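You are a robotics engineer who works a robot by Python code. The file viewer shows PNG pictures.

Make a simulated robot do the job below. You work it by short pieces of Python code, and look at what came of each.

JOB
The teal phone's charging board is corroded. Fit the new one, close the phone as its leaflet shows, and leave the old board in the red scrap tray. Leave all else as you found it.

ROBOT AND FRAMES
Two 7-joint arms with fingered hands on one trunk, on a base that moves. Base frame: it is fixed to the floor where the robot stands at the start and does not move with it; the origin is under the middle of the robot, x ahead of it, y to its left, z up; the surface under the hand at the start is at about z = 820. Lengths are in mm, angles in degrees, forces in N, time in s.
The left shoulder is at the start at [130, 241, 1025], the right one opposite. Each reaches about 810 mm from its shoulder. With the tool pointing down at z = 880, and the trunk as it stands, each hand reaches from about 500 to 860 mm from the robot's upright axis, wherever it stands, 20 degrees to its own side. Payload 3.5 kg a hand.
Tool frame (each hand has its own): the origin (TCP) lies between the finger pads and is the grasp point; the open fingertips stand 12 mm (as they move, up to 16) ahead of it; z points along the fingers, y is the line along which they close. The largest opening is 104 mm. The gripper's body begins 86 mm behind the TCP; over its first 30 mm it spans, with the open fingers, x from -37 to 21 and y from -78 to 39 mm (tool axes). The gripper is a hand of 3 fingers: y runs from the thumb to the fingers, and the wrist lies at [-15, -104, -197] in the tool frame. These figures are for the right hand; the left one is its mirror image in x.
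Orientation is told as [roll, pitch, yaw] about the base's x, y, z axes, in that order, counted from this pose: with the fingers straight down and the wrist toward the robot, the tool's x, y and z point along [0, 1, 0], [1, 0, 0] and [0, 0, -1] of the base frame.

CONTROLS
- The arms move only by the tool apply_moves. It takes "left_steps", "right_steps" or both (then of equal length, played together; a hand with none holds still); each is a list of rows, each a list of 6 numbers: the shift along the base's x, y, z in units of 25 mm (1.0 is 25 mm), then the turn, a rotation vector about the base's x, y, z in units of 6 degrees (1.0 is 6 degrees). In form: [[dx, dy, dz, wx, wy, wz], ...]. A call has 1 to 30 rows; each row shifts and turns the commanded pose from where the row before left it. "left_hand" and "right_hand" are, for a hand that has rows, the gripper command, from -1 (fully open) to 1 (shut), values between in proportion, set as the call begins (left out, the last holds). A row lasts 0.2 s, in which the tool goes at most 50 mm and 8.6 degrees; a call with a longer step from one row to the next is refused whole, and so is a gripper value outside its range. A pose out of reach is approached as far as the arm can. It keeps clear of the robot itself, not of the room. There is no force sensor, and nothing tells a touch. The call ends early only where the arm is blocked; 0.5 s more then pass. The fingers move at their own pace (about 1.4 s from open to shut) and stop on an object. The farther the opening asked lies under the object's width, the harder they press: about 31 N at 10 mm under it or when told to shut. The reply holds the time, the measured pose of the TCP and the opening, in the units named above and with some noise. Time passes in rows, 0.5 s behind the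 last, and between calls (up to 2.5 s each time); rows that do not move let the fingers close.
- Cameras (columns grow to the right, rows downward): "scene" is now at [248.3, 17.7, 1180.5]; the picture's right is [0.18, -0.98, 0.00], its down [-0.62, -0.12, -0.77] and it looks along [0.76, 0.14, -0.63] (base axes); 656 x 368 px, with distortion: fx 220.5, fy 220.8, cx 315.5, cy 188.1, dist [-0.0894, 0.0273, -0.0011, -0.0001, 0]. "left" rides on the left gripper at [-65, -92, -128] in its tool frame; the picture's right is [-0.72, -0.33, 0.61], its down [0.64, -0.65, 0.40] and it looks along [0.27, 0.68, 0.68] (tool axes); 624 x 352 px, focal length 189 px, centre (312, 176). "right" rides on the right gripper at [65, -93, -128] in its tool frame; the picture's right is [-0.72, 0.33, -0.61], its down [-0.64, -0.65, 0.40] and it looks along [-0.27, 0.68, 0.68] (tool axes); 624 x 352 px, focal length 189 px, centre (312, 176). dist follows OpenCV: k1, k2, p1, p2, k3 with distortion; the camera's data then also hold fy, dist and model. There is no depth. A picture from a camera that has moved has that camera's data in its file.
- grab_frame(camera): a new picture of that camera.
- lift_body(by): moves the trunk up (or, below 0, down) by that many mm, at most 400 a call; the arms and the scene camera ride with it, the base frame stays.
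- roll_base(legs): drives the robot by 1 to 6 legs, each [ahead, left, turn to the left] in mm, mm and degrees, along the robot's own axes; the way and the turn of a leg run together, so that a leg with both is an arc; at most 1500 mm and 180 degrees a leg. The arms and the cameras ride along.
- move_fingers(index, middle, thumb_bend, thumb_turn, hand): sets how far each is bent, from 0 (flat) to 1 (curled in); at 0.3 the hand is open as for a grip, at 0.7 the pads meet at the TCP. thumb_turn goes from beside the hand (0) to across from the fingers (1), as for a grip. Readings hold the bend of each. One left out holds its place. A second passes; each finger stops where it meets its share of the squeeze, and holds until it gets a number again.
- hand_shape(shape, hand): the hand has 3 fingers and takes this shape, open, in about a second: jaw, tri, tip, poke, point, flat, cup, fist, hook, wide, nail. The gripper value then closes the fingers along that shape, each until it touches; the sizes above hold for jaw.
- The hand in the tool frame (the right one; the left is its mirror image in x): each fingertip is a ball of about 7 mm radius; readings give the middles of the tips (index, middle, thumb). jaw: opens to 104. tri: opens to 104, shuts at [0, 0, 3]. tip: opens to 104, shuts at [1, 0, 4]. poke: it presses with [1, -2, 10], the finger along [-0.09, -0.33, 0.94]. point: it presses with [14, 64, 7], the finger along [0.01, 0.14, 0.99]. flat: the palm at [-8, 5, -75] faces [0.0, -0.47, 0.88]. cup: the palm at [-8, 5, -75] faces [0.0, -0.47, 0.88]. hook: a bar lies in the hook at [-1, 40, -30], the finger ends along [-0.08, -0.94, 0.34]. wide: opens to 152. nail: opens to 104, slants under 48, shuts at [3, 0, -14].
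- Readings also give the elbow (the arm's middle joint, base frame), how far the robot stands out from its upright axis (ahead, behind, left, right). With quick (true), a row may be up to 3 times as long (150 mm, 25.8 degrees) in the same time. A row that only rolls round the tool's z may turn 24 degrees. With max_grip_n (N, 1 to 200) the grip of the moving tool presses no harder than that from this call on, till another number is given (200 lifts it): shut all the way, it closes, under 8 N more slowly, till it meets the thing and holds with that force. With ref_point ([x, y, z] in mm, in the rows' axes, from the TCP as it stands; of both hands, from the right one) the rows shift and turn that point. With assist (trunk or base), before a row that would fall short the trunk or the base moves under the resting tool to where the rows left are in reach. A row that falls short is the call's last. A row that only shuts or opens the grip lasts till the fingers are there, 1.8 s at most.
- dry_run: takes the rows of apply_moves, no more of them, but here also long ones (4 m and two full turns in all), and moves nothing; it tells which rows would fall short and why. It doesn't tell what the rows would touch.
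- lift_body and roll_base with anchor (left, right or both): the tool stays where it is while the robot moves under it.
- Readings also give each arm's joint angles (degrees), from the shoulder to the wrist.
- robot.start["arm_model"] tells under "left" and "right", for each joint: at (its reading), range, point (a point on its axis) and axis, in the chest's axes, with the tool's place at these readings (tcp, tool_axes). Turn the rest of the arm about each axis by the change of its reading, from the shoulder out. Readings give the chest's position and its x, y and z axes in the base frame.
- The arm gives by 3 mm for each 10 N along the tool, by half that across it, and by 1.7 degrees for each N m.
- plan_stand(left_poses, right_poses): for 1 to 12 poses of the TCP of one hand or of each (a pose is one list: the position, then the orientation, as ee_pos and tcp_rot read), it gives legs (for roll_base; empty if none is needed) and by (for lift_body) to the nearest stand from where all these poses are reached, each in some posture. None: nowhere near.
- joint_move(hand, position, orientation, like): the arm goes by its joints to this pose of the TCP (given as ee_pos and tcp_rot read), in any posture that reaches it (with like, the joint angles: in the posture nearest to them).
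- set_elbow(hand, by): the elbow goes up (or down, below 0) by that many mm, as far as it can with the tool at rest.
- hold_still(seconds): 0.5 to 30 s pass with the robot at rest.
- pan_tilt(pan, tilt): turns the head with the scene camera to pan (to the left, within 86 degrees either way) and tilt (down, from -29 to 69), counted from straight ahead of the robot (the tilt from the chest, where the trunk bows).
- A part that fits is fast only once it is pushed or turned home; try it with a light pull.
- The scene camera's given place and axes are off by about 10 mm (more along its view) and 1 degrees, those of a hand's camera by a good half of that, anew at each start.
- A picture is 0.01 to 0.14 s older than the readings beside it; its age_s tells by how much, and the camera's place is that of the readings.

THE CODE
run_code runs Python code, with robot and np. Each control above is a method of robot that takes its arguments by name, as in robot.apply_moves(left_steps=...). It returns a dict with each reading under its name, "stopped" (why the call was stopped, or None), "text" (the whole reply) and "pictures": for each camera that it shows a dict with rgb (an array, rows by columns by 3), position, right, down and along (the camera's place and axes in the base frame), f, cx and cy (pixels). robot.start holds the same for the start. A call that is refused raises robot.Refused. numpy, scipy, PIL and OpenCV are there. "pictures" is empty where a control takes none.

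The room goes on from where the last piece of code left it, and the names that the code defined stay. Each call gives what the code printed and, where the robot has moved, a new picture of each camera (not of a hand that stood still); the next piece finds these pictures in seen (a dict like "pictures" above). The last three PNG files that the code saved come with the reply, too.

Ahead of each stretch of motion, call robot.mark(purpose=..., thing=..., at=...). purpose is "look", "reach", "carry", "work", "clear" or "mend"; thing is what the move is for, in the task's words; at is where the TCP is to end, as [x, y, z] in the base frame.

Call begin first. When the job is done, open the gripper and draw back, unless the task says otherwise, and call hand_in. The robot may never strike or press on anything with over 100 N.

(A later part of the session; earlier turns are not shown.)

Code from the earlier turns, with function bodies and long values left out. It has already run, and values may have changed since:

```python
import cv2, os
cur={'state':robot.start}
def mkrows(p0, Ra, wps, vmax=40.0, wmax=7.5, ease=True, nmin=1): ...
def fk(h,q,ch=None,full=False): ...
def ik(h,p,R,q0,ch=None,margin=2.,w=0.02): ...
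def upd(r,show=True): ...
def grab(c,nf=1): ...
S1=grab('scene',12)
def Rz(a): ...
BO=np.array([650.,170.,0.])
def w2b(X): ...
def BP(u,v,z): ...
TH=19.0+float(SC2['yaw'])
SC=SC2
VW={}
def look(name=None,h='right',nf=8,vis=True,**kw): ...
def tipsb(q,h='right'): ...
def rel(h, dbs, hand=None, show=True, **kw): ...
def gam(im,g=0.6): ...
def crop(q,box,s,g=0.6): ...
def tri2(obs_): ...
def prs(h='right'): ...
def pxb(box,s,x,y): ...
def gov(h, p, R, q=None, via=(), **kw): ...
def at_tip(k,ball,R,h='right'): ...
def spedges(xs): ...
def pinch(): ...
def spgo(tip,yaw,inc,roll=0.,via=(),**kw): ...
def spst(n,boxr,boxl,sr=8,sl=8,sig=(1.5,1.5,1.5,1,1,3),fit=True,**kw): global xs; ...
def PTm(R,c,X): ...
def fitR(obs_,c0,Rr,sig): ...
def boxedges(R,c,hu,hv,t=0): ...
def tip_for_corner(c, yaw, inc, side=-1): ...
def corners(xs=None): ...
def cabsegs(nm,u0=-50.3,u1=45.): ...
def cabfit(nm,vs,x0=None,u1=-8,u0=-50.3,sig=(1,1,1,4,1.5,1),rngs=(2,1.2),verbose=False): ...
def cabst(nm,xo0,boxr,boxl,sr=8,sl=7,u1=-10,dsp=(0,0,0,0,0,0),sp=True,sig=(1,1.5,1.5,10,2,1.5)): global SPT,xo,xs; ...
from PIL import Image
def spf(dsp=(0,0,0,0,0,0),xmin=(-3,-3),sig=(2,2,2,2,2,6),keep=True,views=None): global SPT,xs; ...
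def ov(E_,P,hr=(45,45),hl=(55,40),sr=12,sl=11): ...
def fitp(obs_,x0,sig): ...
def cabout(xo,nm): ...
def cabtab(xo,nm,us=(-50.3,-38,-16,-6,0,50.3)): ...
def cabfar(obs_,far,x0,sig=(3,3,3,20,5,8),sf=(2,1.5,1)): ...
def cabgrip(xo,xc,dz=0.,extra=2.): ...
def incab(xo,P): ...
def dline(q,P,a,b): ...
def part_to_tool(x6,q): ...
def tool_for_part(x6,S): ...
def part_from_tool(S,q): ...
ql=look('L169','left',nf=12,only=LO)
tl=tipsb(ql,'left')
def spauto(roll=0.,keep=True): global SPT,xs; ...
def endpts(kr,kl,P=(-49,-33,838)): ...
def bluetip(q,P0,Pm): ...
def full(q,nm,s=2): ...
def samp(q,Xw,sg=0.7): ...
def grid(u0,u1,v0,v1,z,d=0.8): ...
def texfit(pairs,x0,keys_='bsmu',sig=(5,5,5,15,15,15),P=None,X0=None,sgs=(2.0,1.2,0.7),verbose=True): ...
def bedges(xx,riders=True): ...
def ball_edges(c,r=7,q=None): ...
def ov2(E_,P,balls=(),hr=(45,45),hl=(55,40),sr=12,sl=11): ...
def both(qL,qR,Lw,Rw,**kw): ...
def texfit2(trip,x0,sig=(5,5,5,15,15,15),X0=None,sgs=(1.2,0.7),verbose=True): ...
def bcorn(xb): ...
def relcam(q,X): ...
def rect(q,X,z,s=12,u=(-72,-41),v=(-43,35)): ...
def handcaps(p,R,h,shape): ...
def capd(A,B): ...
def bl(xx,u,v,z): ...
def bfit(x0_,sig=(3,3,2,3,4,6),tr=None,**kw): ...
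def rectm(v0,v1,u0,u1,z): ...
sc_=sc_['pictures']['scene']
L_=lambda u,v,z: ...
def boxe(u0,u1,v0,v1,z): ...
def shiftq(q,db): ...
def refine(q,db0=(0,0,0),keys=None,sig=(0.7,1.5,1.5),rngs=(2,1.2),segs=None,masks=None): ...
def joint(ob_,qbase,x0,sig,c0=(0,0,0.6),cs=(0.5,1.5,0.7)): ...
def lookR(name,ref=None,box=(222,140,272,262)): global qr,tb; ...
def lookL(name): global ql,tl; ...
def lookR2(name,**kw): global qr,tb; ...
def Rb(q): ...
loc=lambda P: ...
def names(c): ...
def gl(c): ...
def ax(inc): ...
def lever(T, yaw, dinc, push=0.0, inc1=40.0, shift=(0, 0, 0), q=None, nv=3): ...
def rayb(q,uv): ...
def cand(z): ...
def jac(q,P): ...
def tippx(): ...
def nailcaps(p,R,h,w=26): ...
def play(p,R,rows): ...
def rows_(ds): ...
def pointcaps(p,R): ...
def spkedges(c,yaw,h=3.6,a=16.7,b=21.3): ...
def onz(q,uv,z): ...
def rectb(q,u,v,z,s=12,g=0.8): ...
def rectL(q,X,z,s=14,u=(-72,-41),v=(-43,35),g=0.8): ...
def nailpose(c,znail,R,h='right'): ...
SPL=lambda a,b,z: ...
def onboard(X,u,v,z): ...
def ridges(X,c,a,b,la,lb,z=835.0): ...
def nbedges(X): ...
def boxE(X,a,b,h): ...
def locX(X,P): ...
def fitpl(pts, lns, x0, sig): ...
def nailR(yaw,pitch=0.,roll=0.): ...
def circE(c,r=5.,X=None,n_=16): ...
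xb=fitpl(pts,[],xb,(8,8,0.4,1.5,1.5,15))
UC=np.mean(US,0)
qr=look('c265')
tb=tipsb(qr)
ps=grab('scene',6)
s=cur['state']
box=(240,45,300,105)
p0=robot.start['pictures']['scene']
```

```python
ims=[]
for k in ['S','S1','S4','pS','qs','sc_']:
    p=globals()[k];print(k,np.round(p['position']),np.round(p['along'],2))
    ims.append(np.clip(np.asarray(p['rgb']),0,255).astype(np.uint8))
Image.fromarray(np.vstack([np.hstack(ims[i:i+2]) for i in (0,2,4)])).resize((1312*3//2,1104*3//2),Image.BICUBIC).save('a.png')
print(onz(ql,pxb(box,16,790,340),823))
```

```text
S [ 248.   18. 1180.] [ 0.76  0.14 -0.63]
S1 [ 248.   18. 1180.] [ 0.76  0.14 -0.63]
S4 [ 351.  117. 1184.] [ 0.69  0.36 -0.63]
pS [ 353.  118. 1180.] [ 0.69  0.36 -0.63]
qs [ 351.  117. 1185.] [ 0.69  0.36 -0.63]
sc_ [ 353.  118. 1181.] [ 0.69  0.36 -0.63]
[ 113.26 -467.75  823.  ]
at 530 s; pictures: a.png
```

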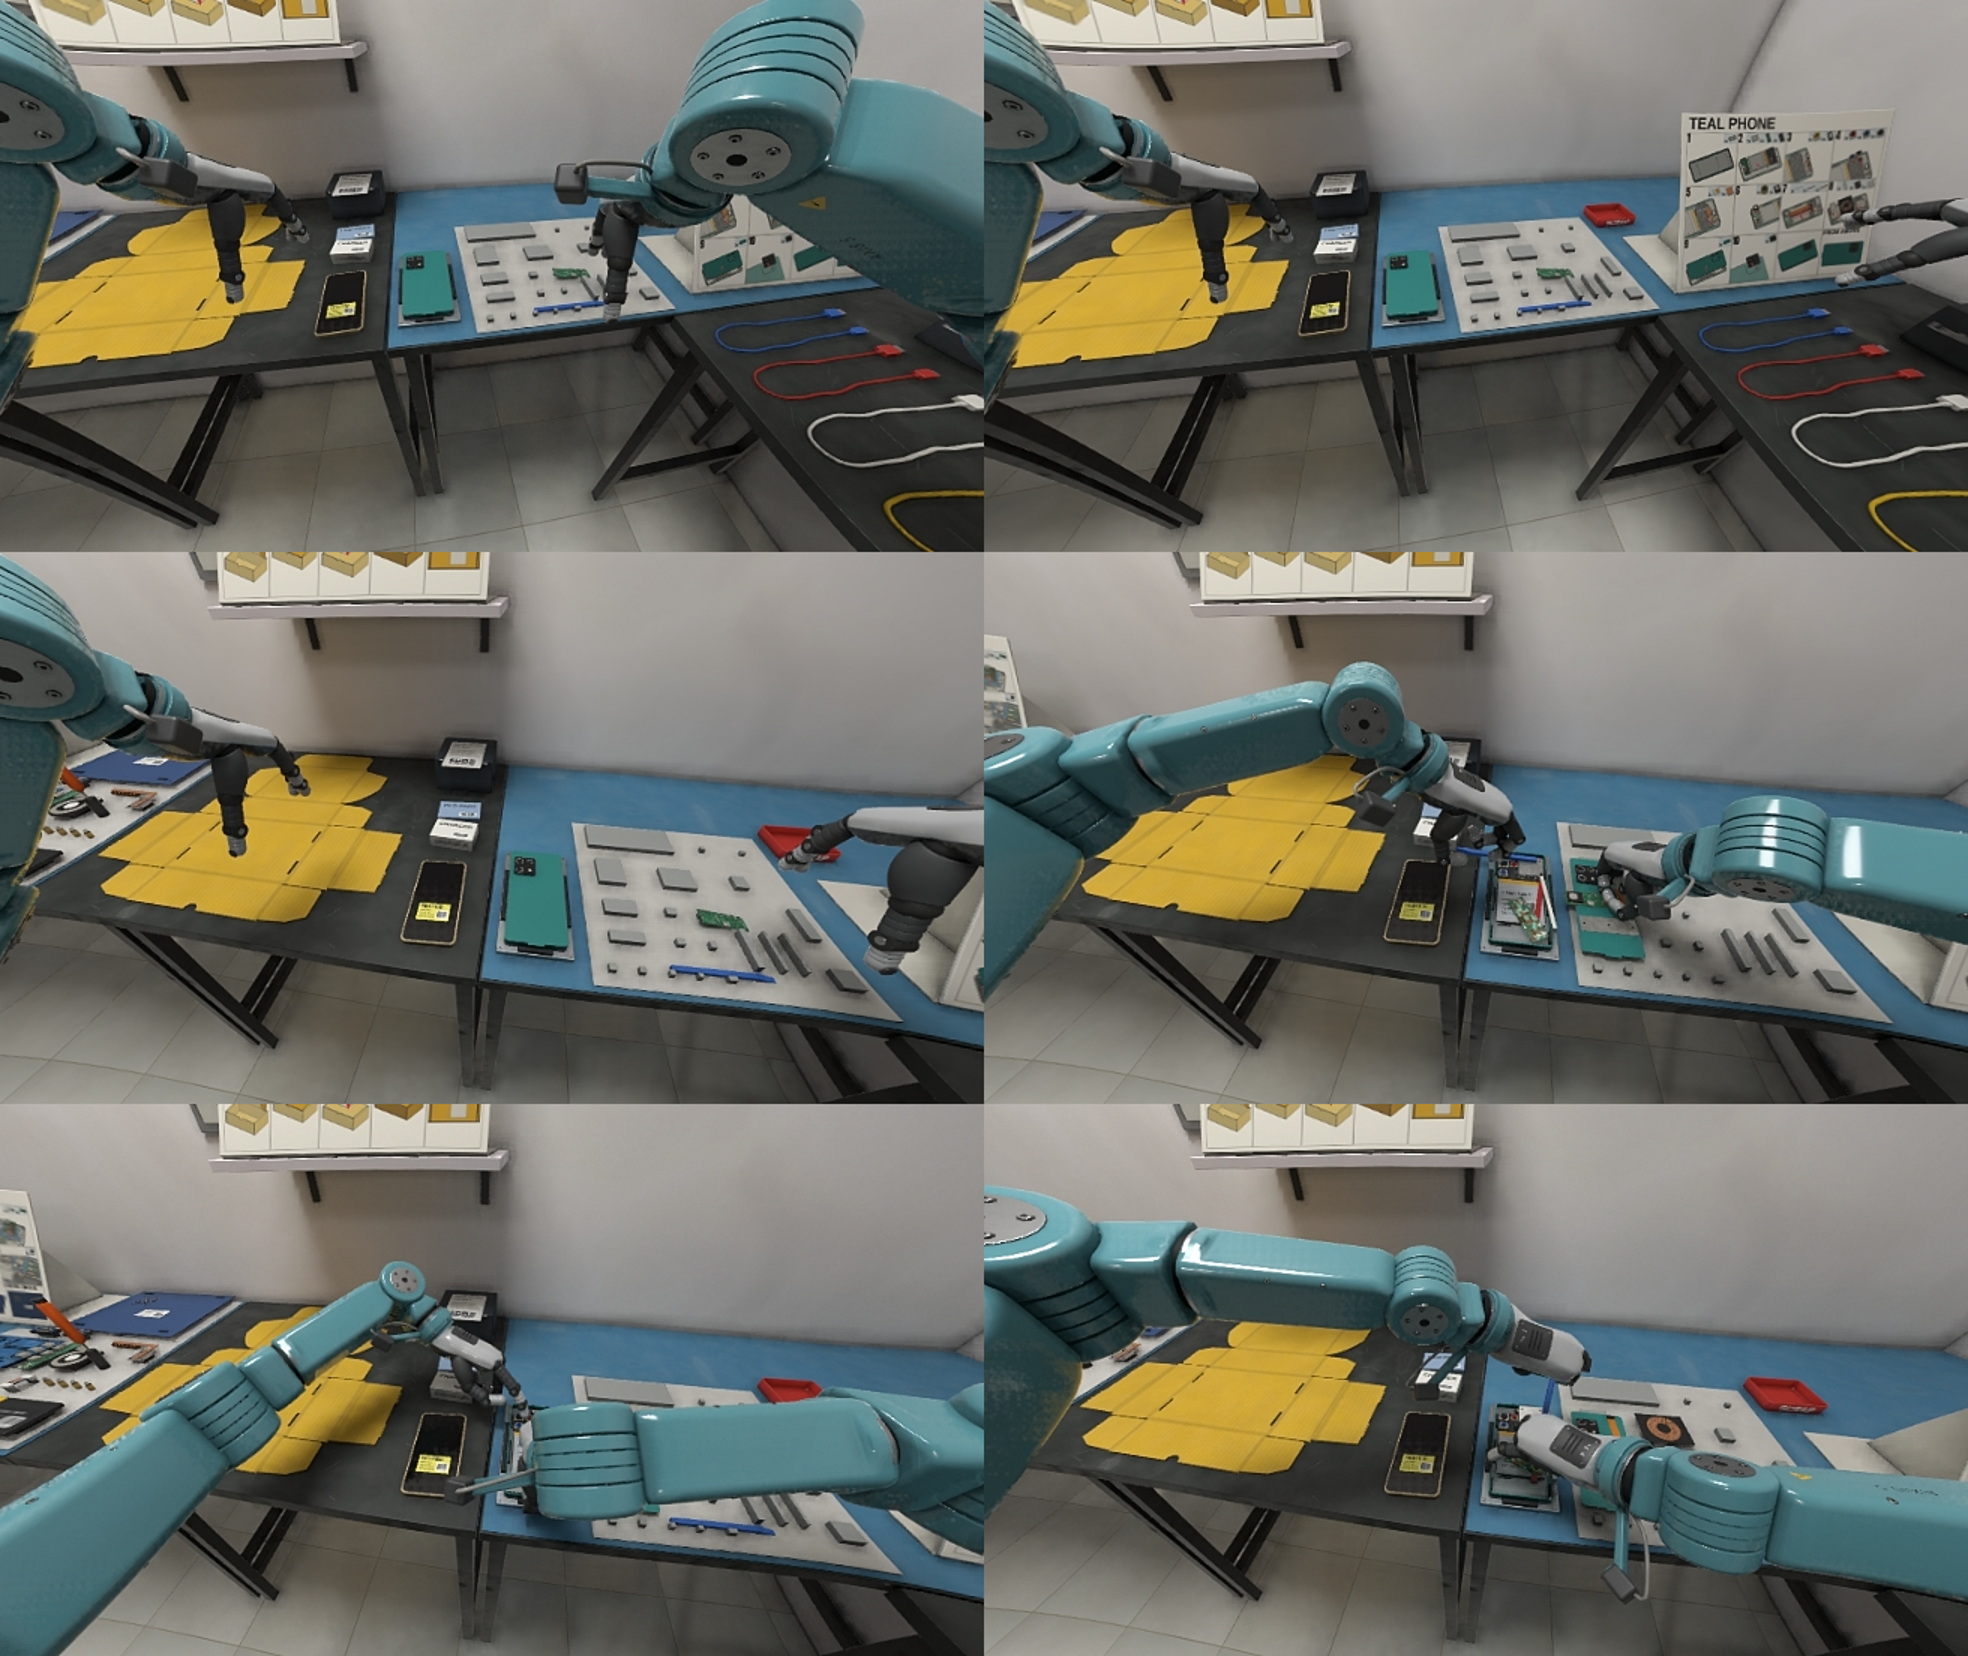

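```python
def sray(p,uv):
    K=np.array([[p['f'],0,p['cx']],[0,p['fy'],p['cy']],[0,0,1.]]);xy=cv2.undistortPoints(np.array([[uv]],np.float64),K,np.array(p['dist'],float))[0,0]
    d=np.array(p['along'])+xy[0]*np.array(p['right'])+xy[1]*np.array(p['down']);return w2b(p['position']),Rz(-TH)@d
def son(p,uv,ax_,val):
    o,d=sray(p,uv);return o+d*(val-o[ax_])/d[ax_]
f1=lambda x,y:(x/1.5-656,y/1.5)
print('base FL',son(S1,f1(1623,237),2,823),'base NL',son(S1,f1(1677,293),2,823),'base NR',son(S1,f1(1868,279),2,823))
for vv in (-468,-480): print('top-left',son(S1,f1(1682,113),1,vv),'brace',son(S1,f1(1660,236),2,825))
f2=lambda x,y:(x/1.5-656,y/1.5-736)
print('tray',[son(sc_,f2(*p),2,843).round(0) for p in [(1743,1378),(1797,1382),(1828,1405),(1770,1400)]])
print('leaf',son(sc_,f2(1802,1432),2,823))
print('elbow',w2b(cur['state']['right_elbow']),'chest',w2b(cur['state']['chest position']))
print(cur['state']['right_joint angles'])
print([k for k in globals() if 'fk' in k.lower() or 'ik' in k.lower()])
```

```text
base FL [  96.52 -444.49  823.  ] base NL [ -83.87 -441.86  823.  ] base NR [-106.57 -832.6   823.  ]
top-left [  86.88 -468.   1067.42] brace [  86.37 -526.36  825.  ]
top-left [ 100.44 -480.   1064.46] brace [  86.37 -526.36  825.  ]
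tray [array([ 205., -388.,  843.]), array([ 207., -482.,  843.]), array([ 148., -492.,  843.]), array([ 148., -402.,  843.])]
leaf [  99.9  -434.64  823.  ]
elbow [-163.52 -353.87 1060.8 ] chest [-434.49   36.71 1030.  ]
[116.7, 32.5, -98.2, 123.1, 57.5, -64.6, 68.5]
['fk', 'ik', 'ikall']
at 530 s; pictures: none, as the robot has not moved
```

```python
q0=np.array(cur['state']['right_joint angles'])
print(w2b(fk('right',q0,full=True)[2]).round(0))
def legclr(pts):
    # distance of arm axis to leaflet's left edge
    e=np.linspace([-80,-445,823],[90,-445,1070],30);P=np.concatenate([np.linspace(pts[i],pts[i+1],12) for i in range(1,6)])
    return np.linalg.norm(P[:,None]-e[None],axis=2).min()
for yaw in (-30,-60,-75,-90):
  for pit in (0,-15,-30):
    R=nailR(yaw,pit);p=BP(190,-465,852)
    q,er=ik('right',p,R,q0)
    pts=w2b(fk('right',q,full=True)[2])
    print(yaw,pit,round(er,1),q.round(0),'elb',pts[3].round(0),'wr',pts[5].round(0),'clr',round(legclr(pts)))
print(nailR(0,-15)[:,2]@Rz(TH))
```

```text
[[-422. -137. 1024.]
 [-425. -204. 1024.]
 [-352. -256. 1035.]
 [-164. -353. 1060.]
 [-131. -266. 1052.]
 [-123.  -78. 1029.]
 [ -93.  -60.  987.]]
-30 0 0.0 [112.  41. -92.  41.  72. -60.  33.] elb [-185. -389. 1038.] wr [  92. -426. 1049.] clr 20
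-30 -15 0.0 [ 113.   52. -101.   67.   52.  -50.   60.] elb [-226. -433. 1038.] wr [  51. -402. 1016.] clr 39
-30 -30 0.0 [ 108.   57. -100.   80.   24.  -49.   84.] elb [-249. -451. 1019.] wr [  19. -384.  971.] clr 54
-60 0 0.1 [112.  28. -96.  26.  64. -71.  60.] elb [-150. -331. 1040.] wr [ 125. -382. 1049.] clr 67
-60 -15 0.0 [ 113.   37. -104.   54.   48.  -73.   84.] elb [-176. -376. 1041.] wr [ 101. -341. 1016.] clr 91
-60 -30 0.0 [ 111.   39. -108.   65.   30.  -77.   99.] elb [-181. -383. 1030.] wr [  82. -309.  971.] clr 107
-75 0 10.2 [111.  19. -96.  11.  61. -75.  69.] elb [-134. -288. 1036.] wr [ 135. -365. 1047.] clr 89
-75 -15 0.0 [ 111.   25. -105.   32.   51.  -79.   87.] elb [-143. -315. 1032.] wr [ 136. -322. 1016.] clr 116
-75 -30 0.0 [ 110.   26. -111.   43.   38.  -84.  101.] elb [-146. -323. 1023.] wr [ 127. -286.  971.] clr 133
-90 0 27.2 [111.  18. -95.  11.  57. -81.  83.] elb [-132. -282. 1035.] wr [ 138. -353. 1045.] clr 101
-90 -15 19.5 [ 109.   13. -107.   11.   55.  -81.   90.] elb [-127. -260. 1019.] wr [ 148. -310. 1014.] clr 136
-90 -30 17.2 [ 105.   10. -114.   11.   46.  -83.   97.] elb [-126. -242.  997.] wr [ 151. -275.  971.] clr 170
[ 0.26 -0.   -0.97]
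at 530 s; pictures: none, as the robot has not moved
```

```python
robot.mark(purpose='reach',thing='old charging board',at=[float(v) for v in qr['tcp']+Rz(TH)@np.array([-1,1.6,-4.8])])
r=upd(robot.apply_moves(right_steps=rows_([(-0.5,0.8,-1),(-0.5,0.8,-2),(0,0,-1.8),(0,0,0)]),left_steps=rows_([(0,10,3),(0,16,5),(0,10,3),(0,0,0)])),False)
prs('right')
qr=look('c266');tb=tipsb(qr);lookL('L266')
print(locX(xb,tb[0]),locX(xb,tb[2]))
ov2(bedges(xb,False),UC,balls=[tb[0],tb[2]],hr=(40,36),hl=(36,28),sr=12,sl=12)
```

```text
t 530.8 [-33.75  -7.17 831.5 ] [0.0, -2.6, 49.1] w 13.1 [[3.3, 13.8, -14.1], [-9.1, -4.5, -46.6], [3.4, -14.3, -15.1]] [0.73, 0.93, 0.5, 1.0]
   lines 82 patches ['lab', 'lab2', 'scrNL', 'tph_fr', 'tph_fl', 'tph_nr', 'binp'] ph [0.33 0.28 0.02] sd [0.1  0.14 0.11]
look c266 tcp(b) [-33.62  -6.11 831.62] rpy [-0.02 -2.53 29.72] | cam [-33.34  -5.31 831.18] | read [-33.75  -7.17 831.5 ] d [ 0.01 -0.82  0.45  0.01  0.01 -0.03]
   lines 73 patches ['lab', 'lab2', 'scrNL', 'scrNR', 'tph_nr', 'blue'] ph [-0.09  0.18  0.02] sd [0.24 0.26 0.4 ]
look L266 tcp(b) [ -5.4   95.63 914.23] rpy [ -0.17  -0.03 -69.71] | cam [ -6.24  97.21 913.18] | read [ -5.26  97.17 913.4 ] d [ 1.21 -1.23  0.97 -0.05 -0.03  0.07]
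[-66.1    9.99 842.17] [-66.28 -18.12 841.72]
r.png (268, 181, 348, 253) 12
l.png (325, 122, 397, 178) 12
at 531 s; pictures: scene, right, left, r.png, l.png
```

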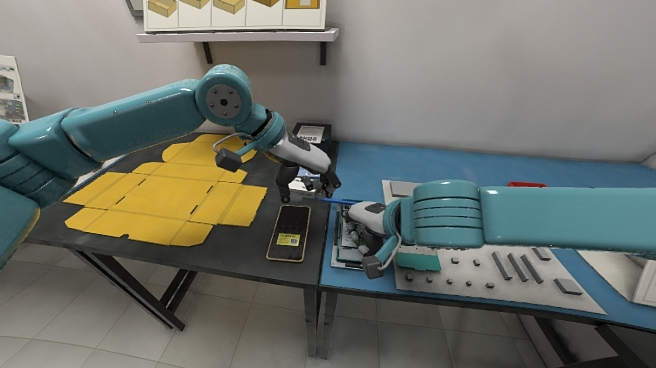

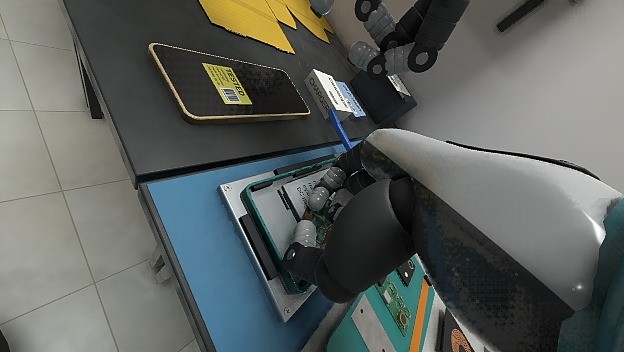

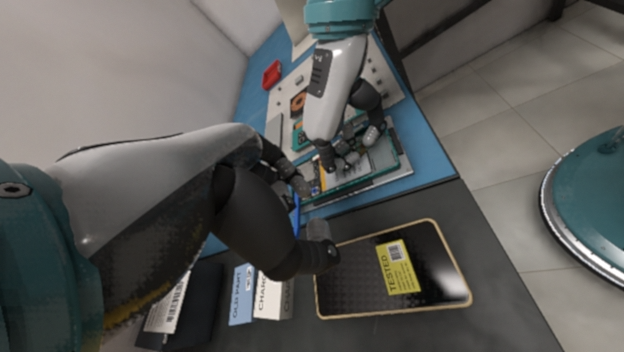

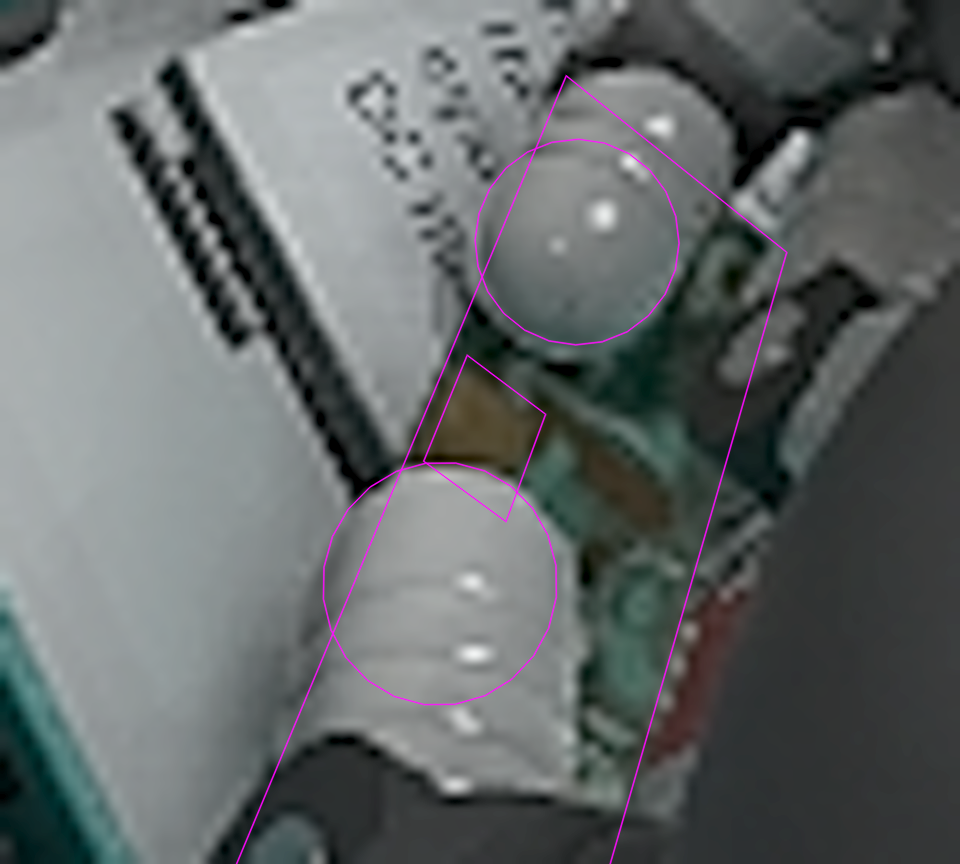

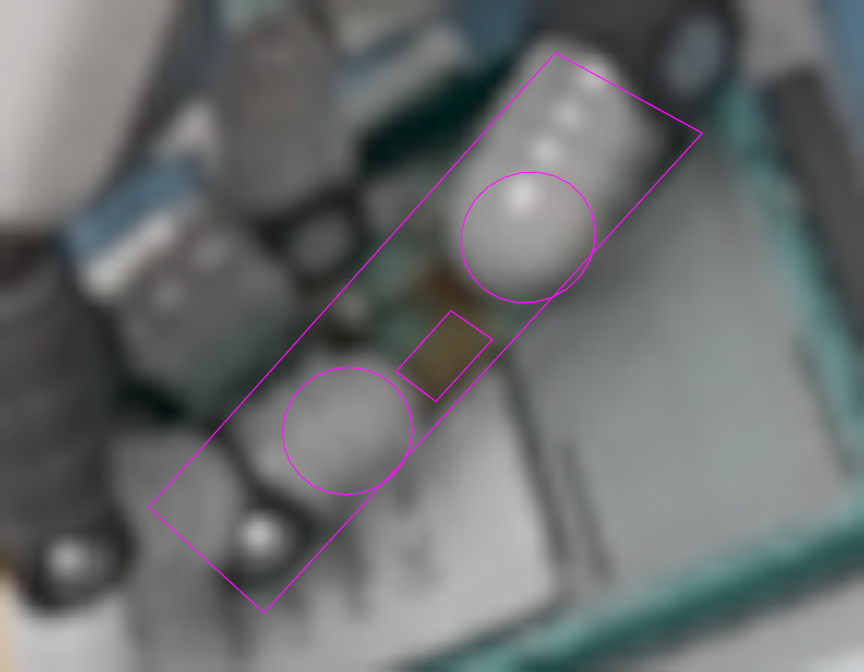

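```python
rel('right',[(0.5,-0.9,-0.5)],show=False)
rel('right',[(0,0,0)],hand=1,max_grip_n=6)
qr=look('c267');tb=tipsb(qr);lookL('L267')
print(locX(xb,tb[0]),locX(xb,tb[2]))
ov2(bedges(xb,False),UC,balls=[tb[0],tb[2]],hr=(40,36),hl=(36,28),sr=12,sl=12)
```

```text
t 532.6 stop None [-32.54  -6.11 831.5 ] [-0.1, -2.7, 49.0] w 5.5 [[3.1, 9.1, -13.4], [-9.1, -4.5, -46.6], [3.0, -11.1, -14.8]]
   lines 84 patches ['lab', 'lab2', 'scrNL', 'tph_fr', 'tph_fl', 'tph_nr', 'binp'] ph [0.33 0.17 0.02] sd [0.09 0.12 0.11]
look c267 tcp(b) [-32.12  -6.74 831.15] rpy [ 0.05 -2.71 29.76] | cam [-31.82  -6.32 832.08] | read [-32.54  -6.11 831.5 ] d [-0.07 -0.39 -0.85  0.01  0.05 -0.06]
   lines 74 patches ['lab', 'lab2', 'scrNL', 'scrNR', 'tph_nr', 'blue', 'bLi'] ph [-0.1   0.11  0.03] sd [0.24 0.25 0.36]
look L267 tcp(b) [ -5.48  95.42 914.09] rpy [ -0.15  -0.03 -69.73] | cam [ -6.33  97.15 913.3 ] | read [ -5.42  97.01 913.4 ] d [ 1.27 -1.36  0.71 -0.04 -0.03  0.06]
[-64.68   6.29 840.72] [-64.59 -13.96 841.  ]
r.png (266, 181, 346, 253) 12
l.png (325, 122, 397, 178) 12
at 533 s; pictures: scene, right, r.png, l.png
```

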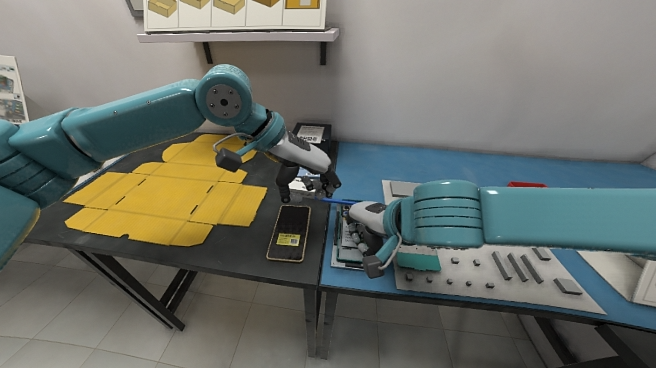

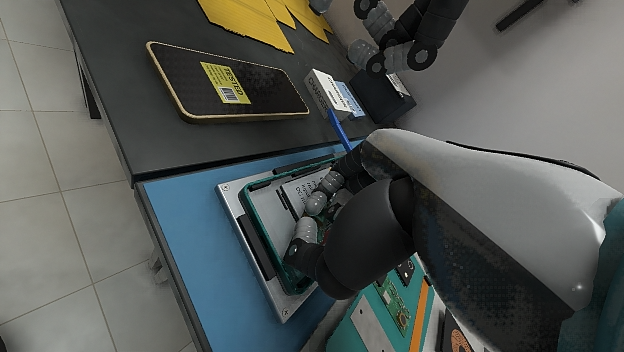

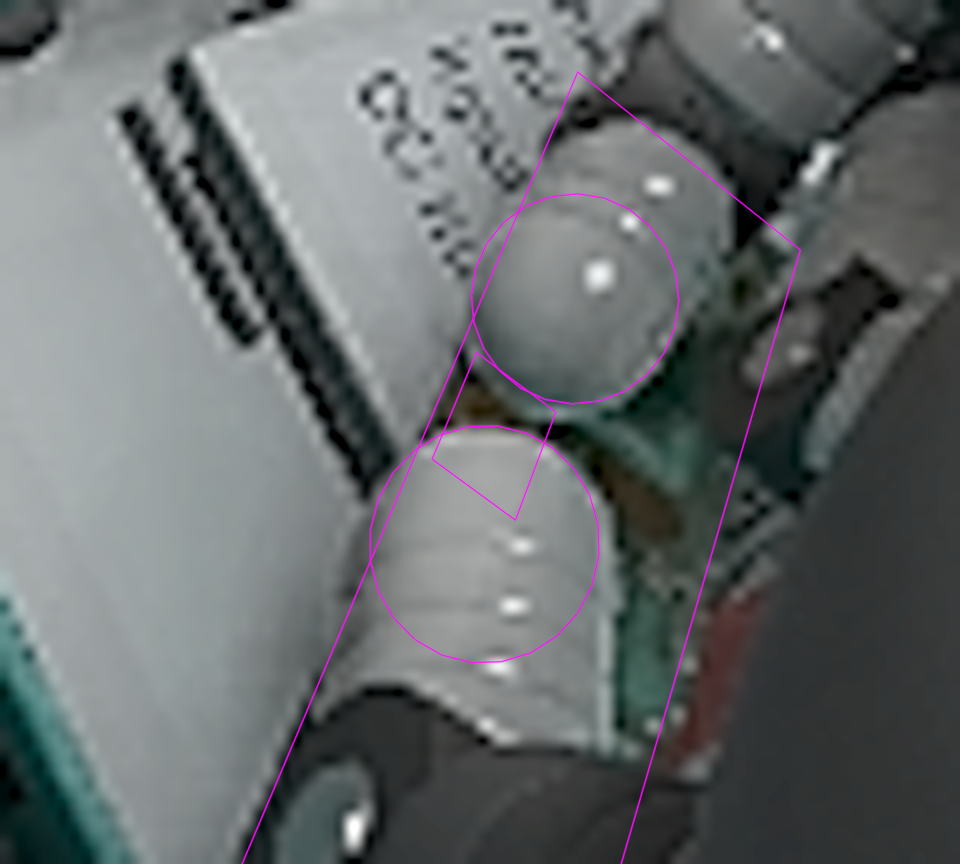

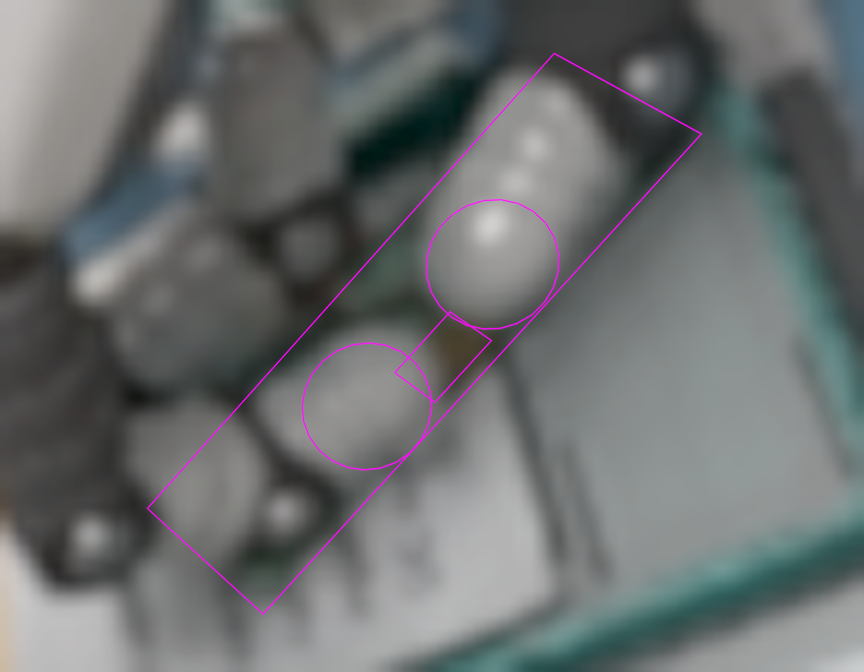

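```python
robot.mark(purpose='carry',thing='old charging board',at=[float(v) for v in qr['tcp']+[0,0,25]])
qg=qr
rel('right',[(0,0,2),(0,0,4),(0,0,7),(0,0,7),(0,0,5)])
qr=look('c268');tb=tipsb(qr);lookL('L268')
xb2=xb.copy();xb2[:3]+=w2b(qr['tcp'])-w2b(qg['tcp'])
ov2(bedges(xb2,False),xb2[:3]-[0,0,10],balls=[tb[0],tb[2]],hr=(70,70),hl=(60,50),sr=7,sl=9)
```

```text
t 534.1 stop None [-33.5   -7.05 854.3 ] [0.0, -2.6, 49.0] w 4.1 [[4.2, 7.5, -14.4], [-9.2, -2.8, -57.9], [3.7, -11.9, -15.0]]
   lines 97 patches ['lab', 'lab2', 'scrNL', 'tph_fr', 'tph_fl', 'tph_nr', 'bmod', 'binp'] ph [0.41 0.1  0.02] sd [0.11 0.15 0.14]
look c268 tcp(b) [-33.27  -6.58 854.79] rpy [ 0.01 -2.56 29.73] | cam [-33.15  -6.77 855.23] | read [-33.5   -7.05 854.3 ] d [-0.28  0.36 -0.48 -0.06 -0.04 -0.04]
   lines 79 patches ['lab', 'lab2', 'scrNL', 'scrNR', 'tph_nr', 'blue', 'bLi', 'bmod', 'binp'] ph [ 0.12 -0.14  0.07] sd [0.24 0.25 0.37]
look L268 tcp(b) [ -5.33  95.41 914.01] rpy [ -0.16  -0.03 -69.73] | cam [ -6.17  97.1  913.18] | read [ -5.23  96.94 913.3 ] d [ 1.25 -1.31  0.75 -0.05 -0.03  0.06]
r.png (234, 157, 374, 297) 7
l.png (295, 93, 415, 193) 9
at 534 s; pictures: scene, right, r.png, l.png
```

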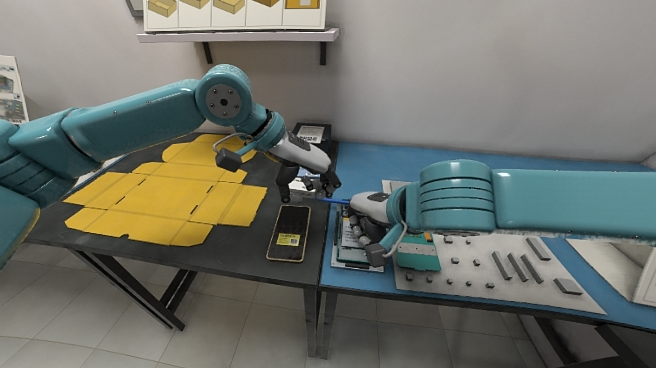

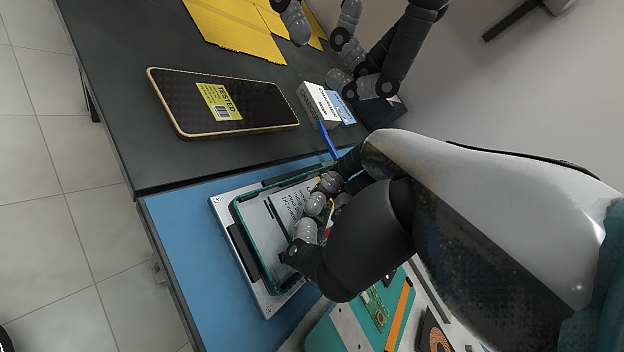

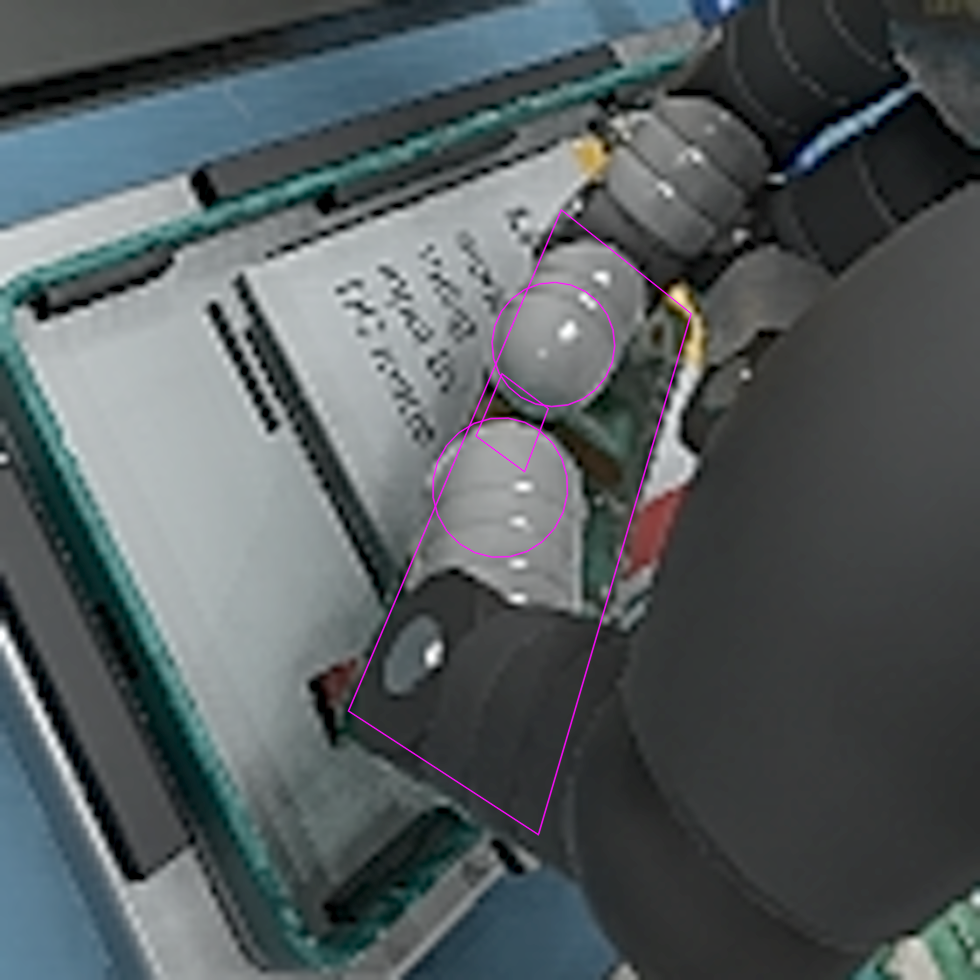

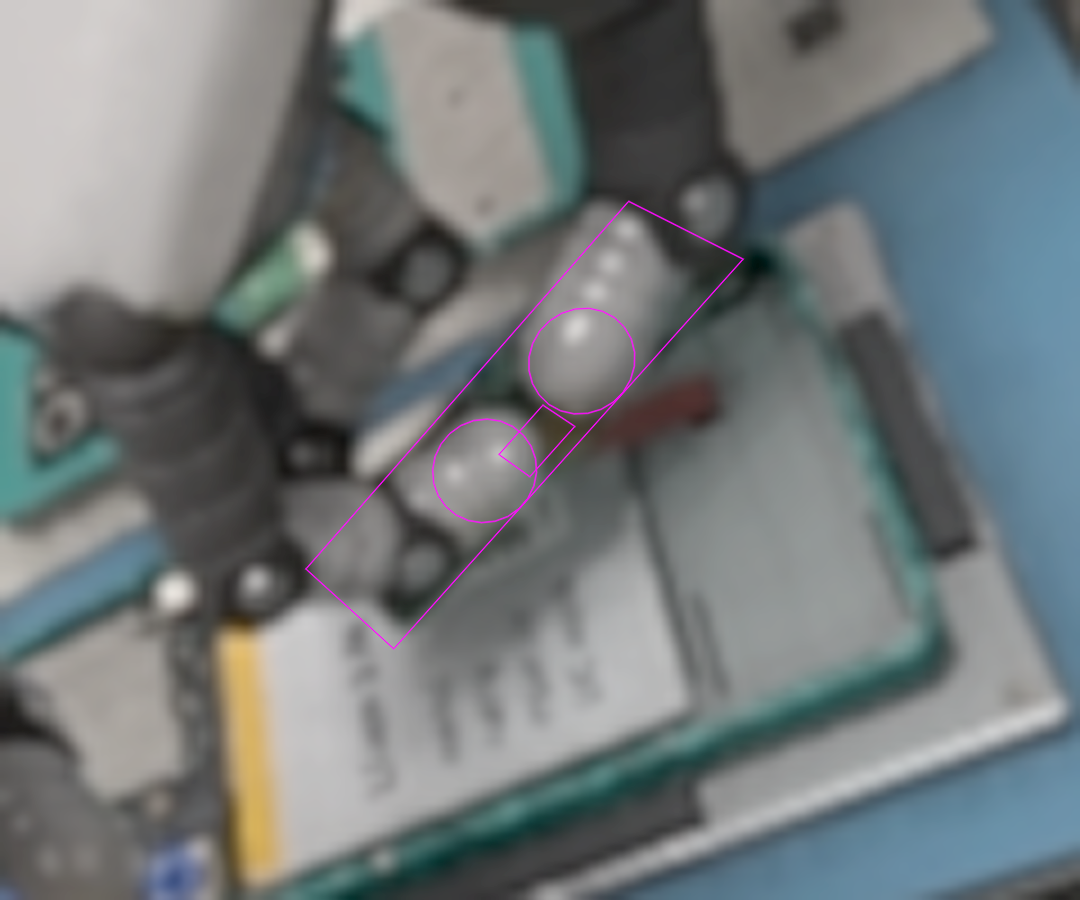

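```python
Rt_=nailR(-72,-13)
wp=[(BP(-25,-25,885),nailR(25,-3)),(BP(140,-400,892),Rt_)]
rows=mkrows(qr['tcp'],qr['Rt'],wp,30,7)
q_=np.array(cur['state']['right_joint angles']);out=[]
for p_,R_ in play(qr['tcp'],qr['Rt'],rows)[::3]:
    q_,er=ik('right',p_,R_,q_);pts=w2b(fk('right',q_,full=True)[2]);out.append((round(er,1),round(legclr(pts)),capd(nailcaps(p_,R_,'right',5),nailcaps(ql['tcp'],ql['Rt'],'left',26))[0]))
print(len(rows),out)
r=gov('right',*wp[-1],q=qr,via=wp[:-1],vmax=30,wmax=7,max_grip_n=5,mark=('carry','old charging board'))
print(w2b(cur['state']['right_elbow']))
qr=look('c269',vis=False);lookL('L269')
Image.fromarray(crop(qr,(0,0,624,352),2.5,0.8)).save('r.png')
Image.fromarray(crop(ql,(200,20,420,260),5,0.8)).save('l.png')
```

```text
17 [(np.float64(0.0), 229, np.float64(19.2)), (np.float64(0.0), 243, np.float64(68.1)), (np.float64(0.0), 240, np.float64(100.8)), (np.float64(0.0), 226, np.float64(110.4)), (np.float64(0.0), 206, np.float64(160.3)), (np.float64(0.0), 166, np.float64(248.5))]
t 537.9 [ 140.84 -403.18  891.7 ] [0.1, -13.1, -52.4] w 3.8 [[4.2, 7.5, -14.4], [-9.2, -2.8, -57.9], [3.7, -11.9, -15.0]] [0.75, 1.0, 0.5, 1.0]
[-180.61 -374.91 1069.7 ]
look c269 tcp(b) [ 139.84 -403.43  893.76] rpy [  0.11 -13.1  -71.78] | cam [ 139.84 -403.43  893.76] | read [ 140.84 -403.18  891.7 ] d [0. 0. 0. 0. 0. 0.]
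   lines 84 patches ['lab', 'lab2', 'scrNL', 'tph_nr', 'blue', 'bLi', 'bmod', 'binp'] ph [ 0.32 -0.21  0.1 ] sd [0.24 0.25 0.39]
look L269 tcp(b) [ -5.84  95.32 914.98] rpy [ -0.07  -0.06 -69.73] | cam [ -6.03  96.19 914.95] | read [ -5.8   96.83 913.9 ] d [ 0.41 -0.72 -0.02 -0.05 -0.02  0.04]
at 538 s; pictures: scene, right, r.png, l.png
```

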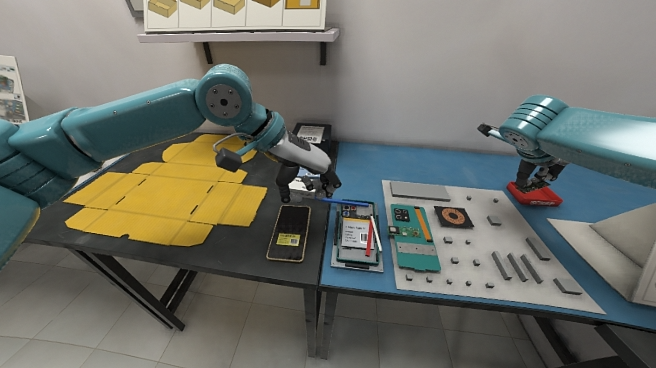

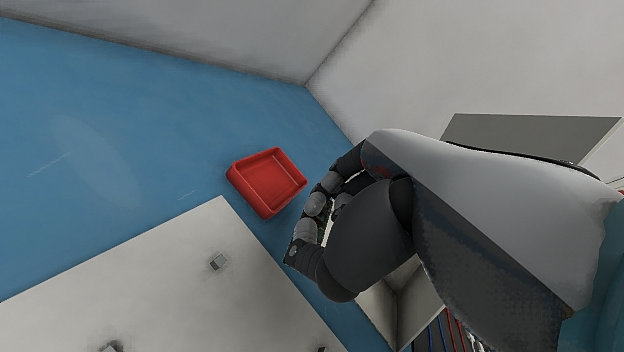

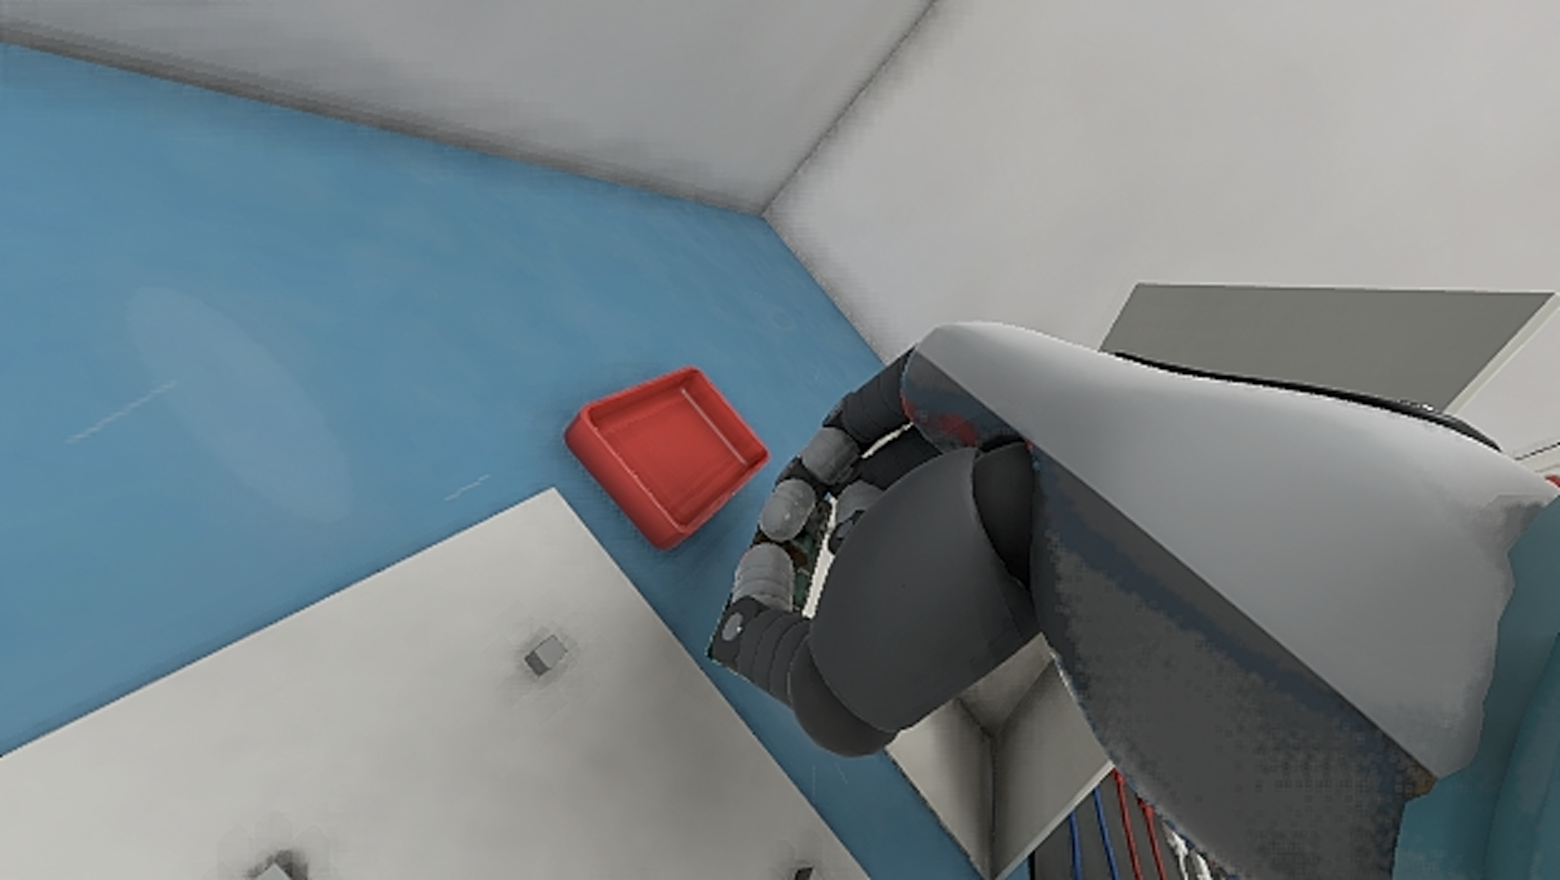

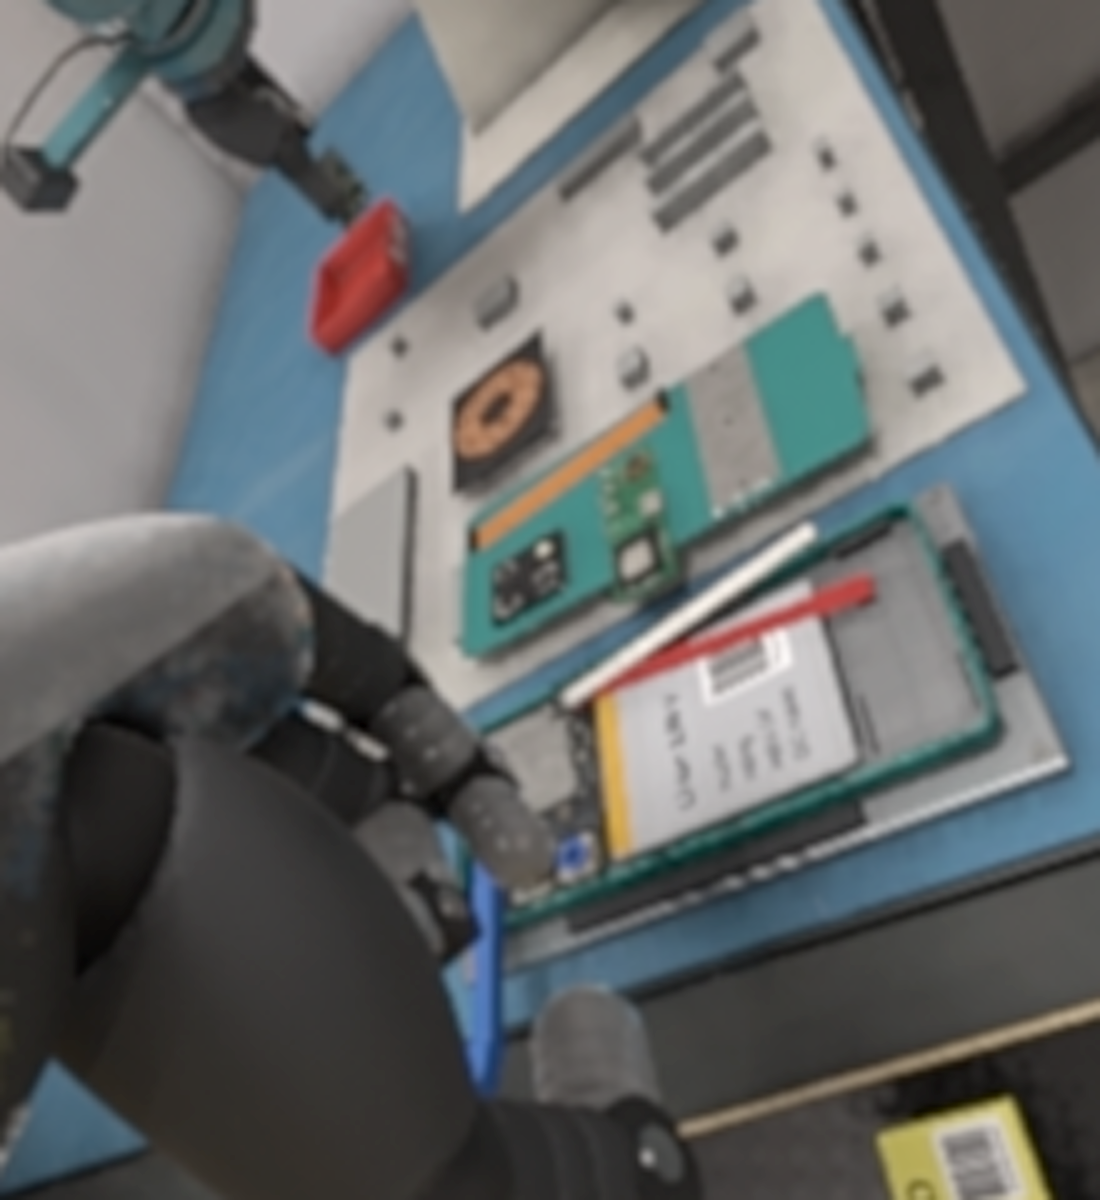

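```python
box=(215,135,345,275);s_=8
Image.fromarray(crop(qr,box,s_,0.8)).save('r.png')
b0=(0,0,624,352)
rim=[(586,413),(693,372),(763,456),(682,532)]
for z in (840,843,846): print(z,[onz(qr,pxb(b0,2.5,*p),z).round(0) for p in rim])
bl_=(240,45,300,105);qq=VW['L265']
for a,b in zip([(582,410),(694,367),(770,455),(683,538)],[(285,740),(325,500),(548,272),(545,490)]):
    print(tri2([(qr,pxb(b0,2.5,*a)),(qq,pxb(bl_,16,*b))]))
print('mat corner',onz(qr,pxb(b0,2.5,555,488),823.9),SC['mat'])
Image.fromarray(crop(ql,(230,25,310,100),12,0.7)).save('l.png')
```

```text
840 [array([ 229., -435.,  840.]), array([ 232., -525.,  840.]), array([ 165., -526.,  840.]), array([ 161., -435.,  840.])]
843 [array([ 228., -433.,  843.]), array([ 230., -520.,  843.]), array([ 165., -521.,  843.]), array([ 161., -432.,  843.])]
846 [array([ 227., -430.,  846.]), array([ 229., -516.,  846.]), array([ 165., -517.,  846.]), array([ 161., -429.,  846.])]
(array([ 229.43, -432.51,  842.9 ]), [0.83, 0.83])
(array([ 234.29, -528.84,  840.56]), [0.41, 0.41])
(array([ 162.71, -528.43,  842.59]), [0.28, 0.28])
(array([ 156.43, -433.52,  842.44]), [2.62, 2.62])
mat corner [ 208.92 -410.85  823.9 ] [-109.09  208.49 -411.27  -74.27  823.62]
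at 538 s; pictures: r.png, l.png
```

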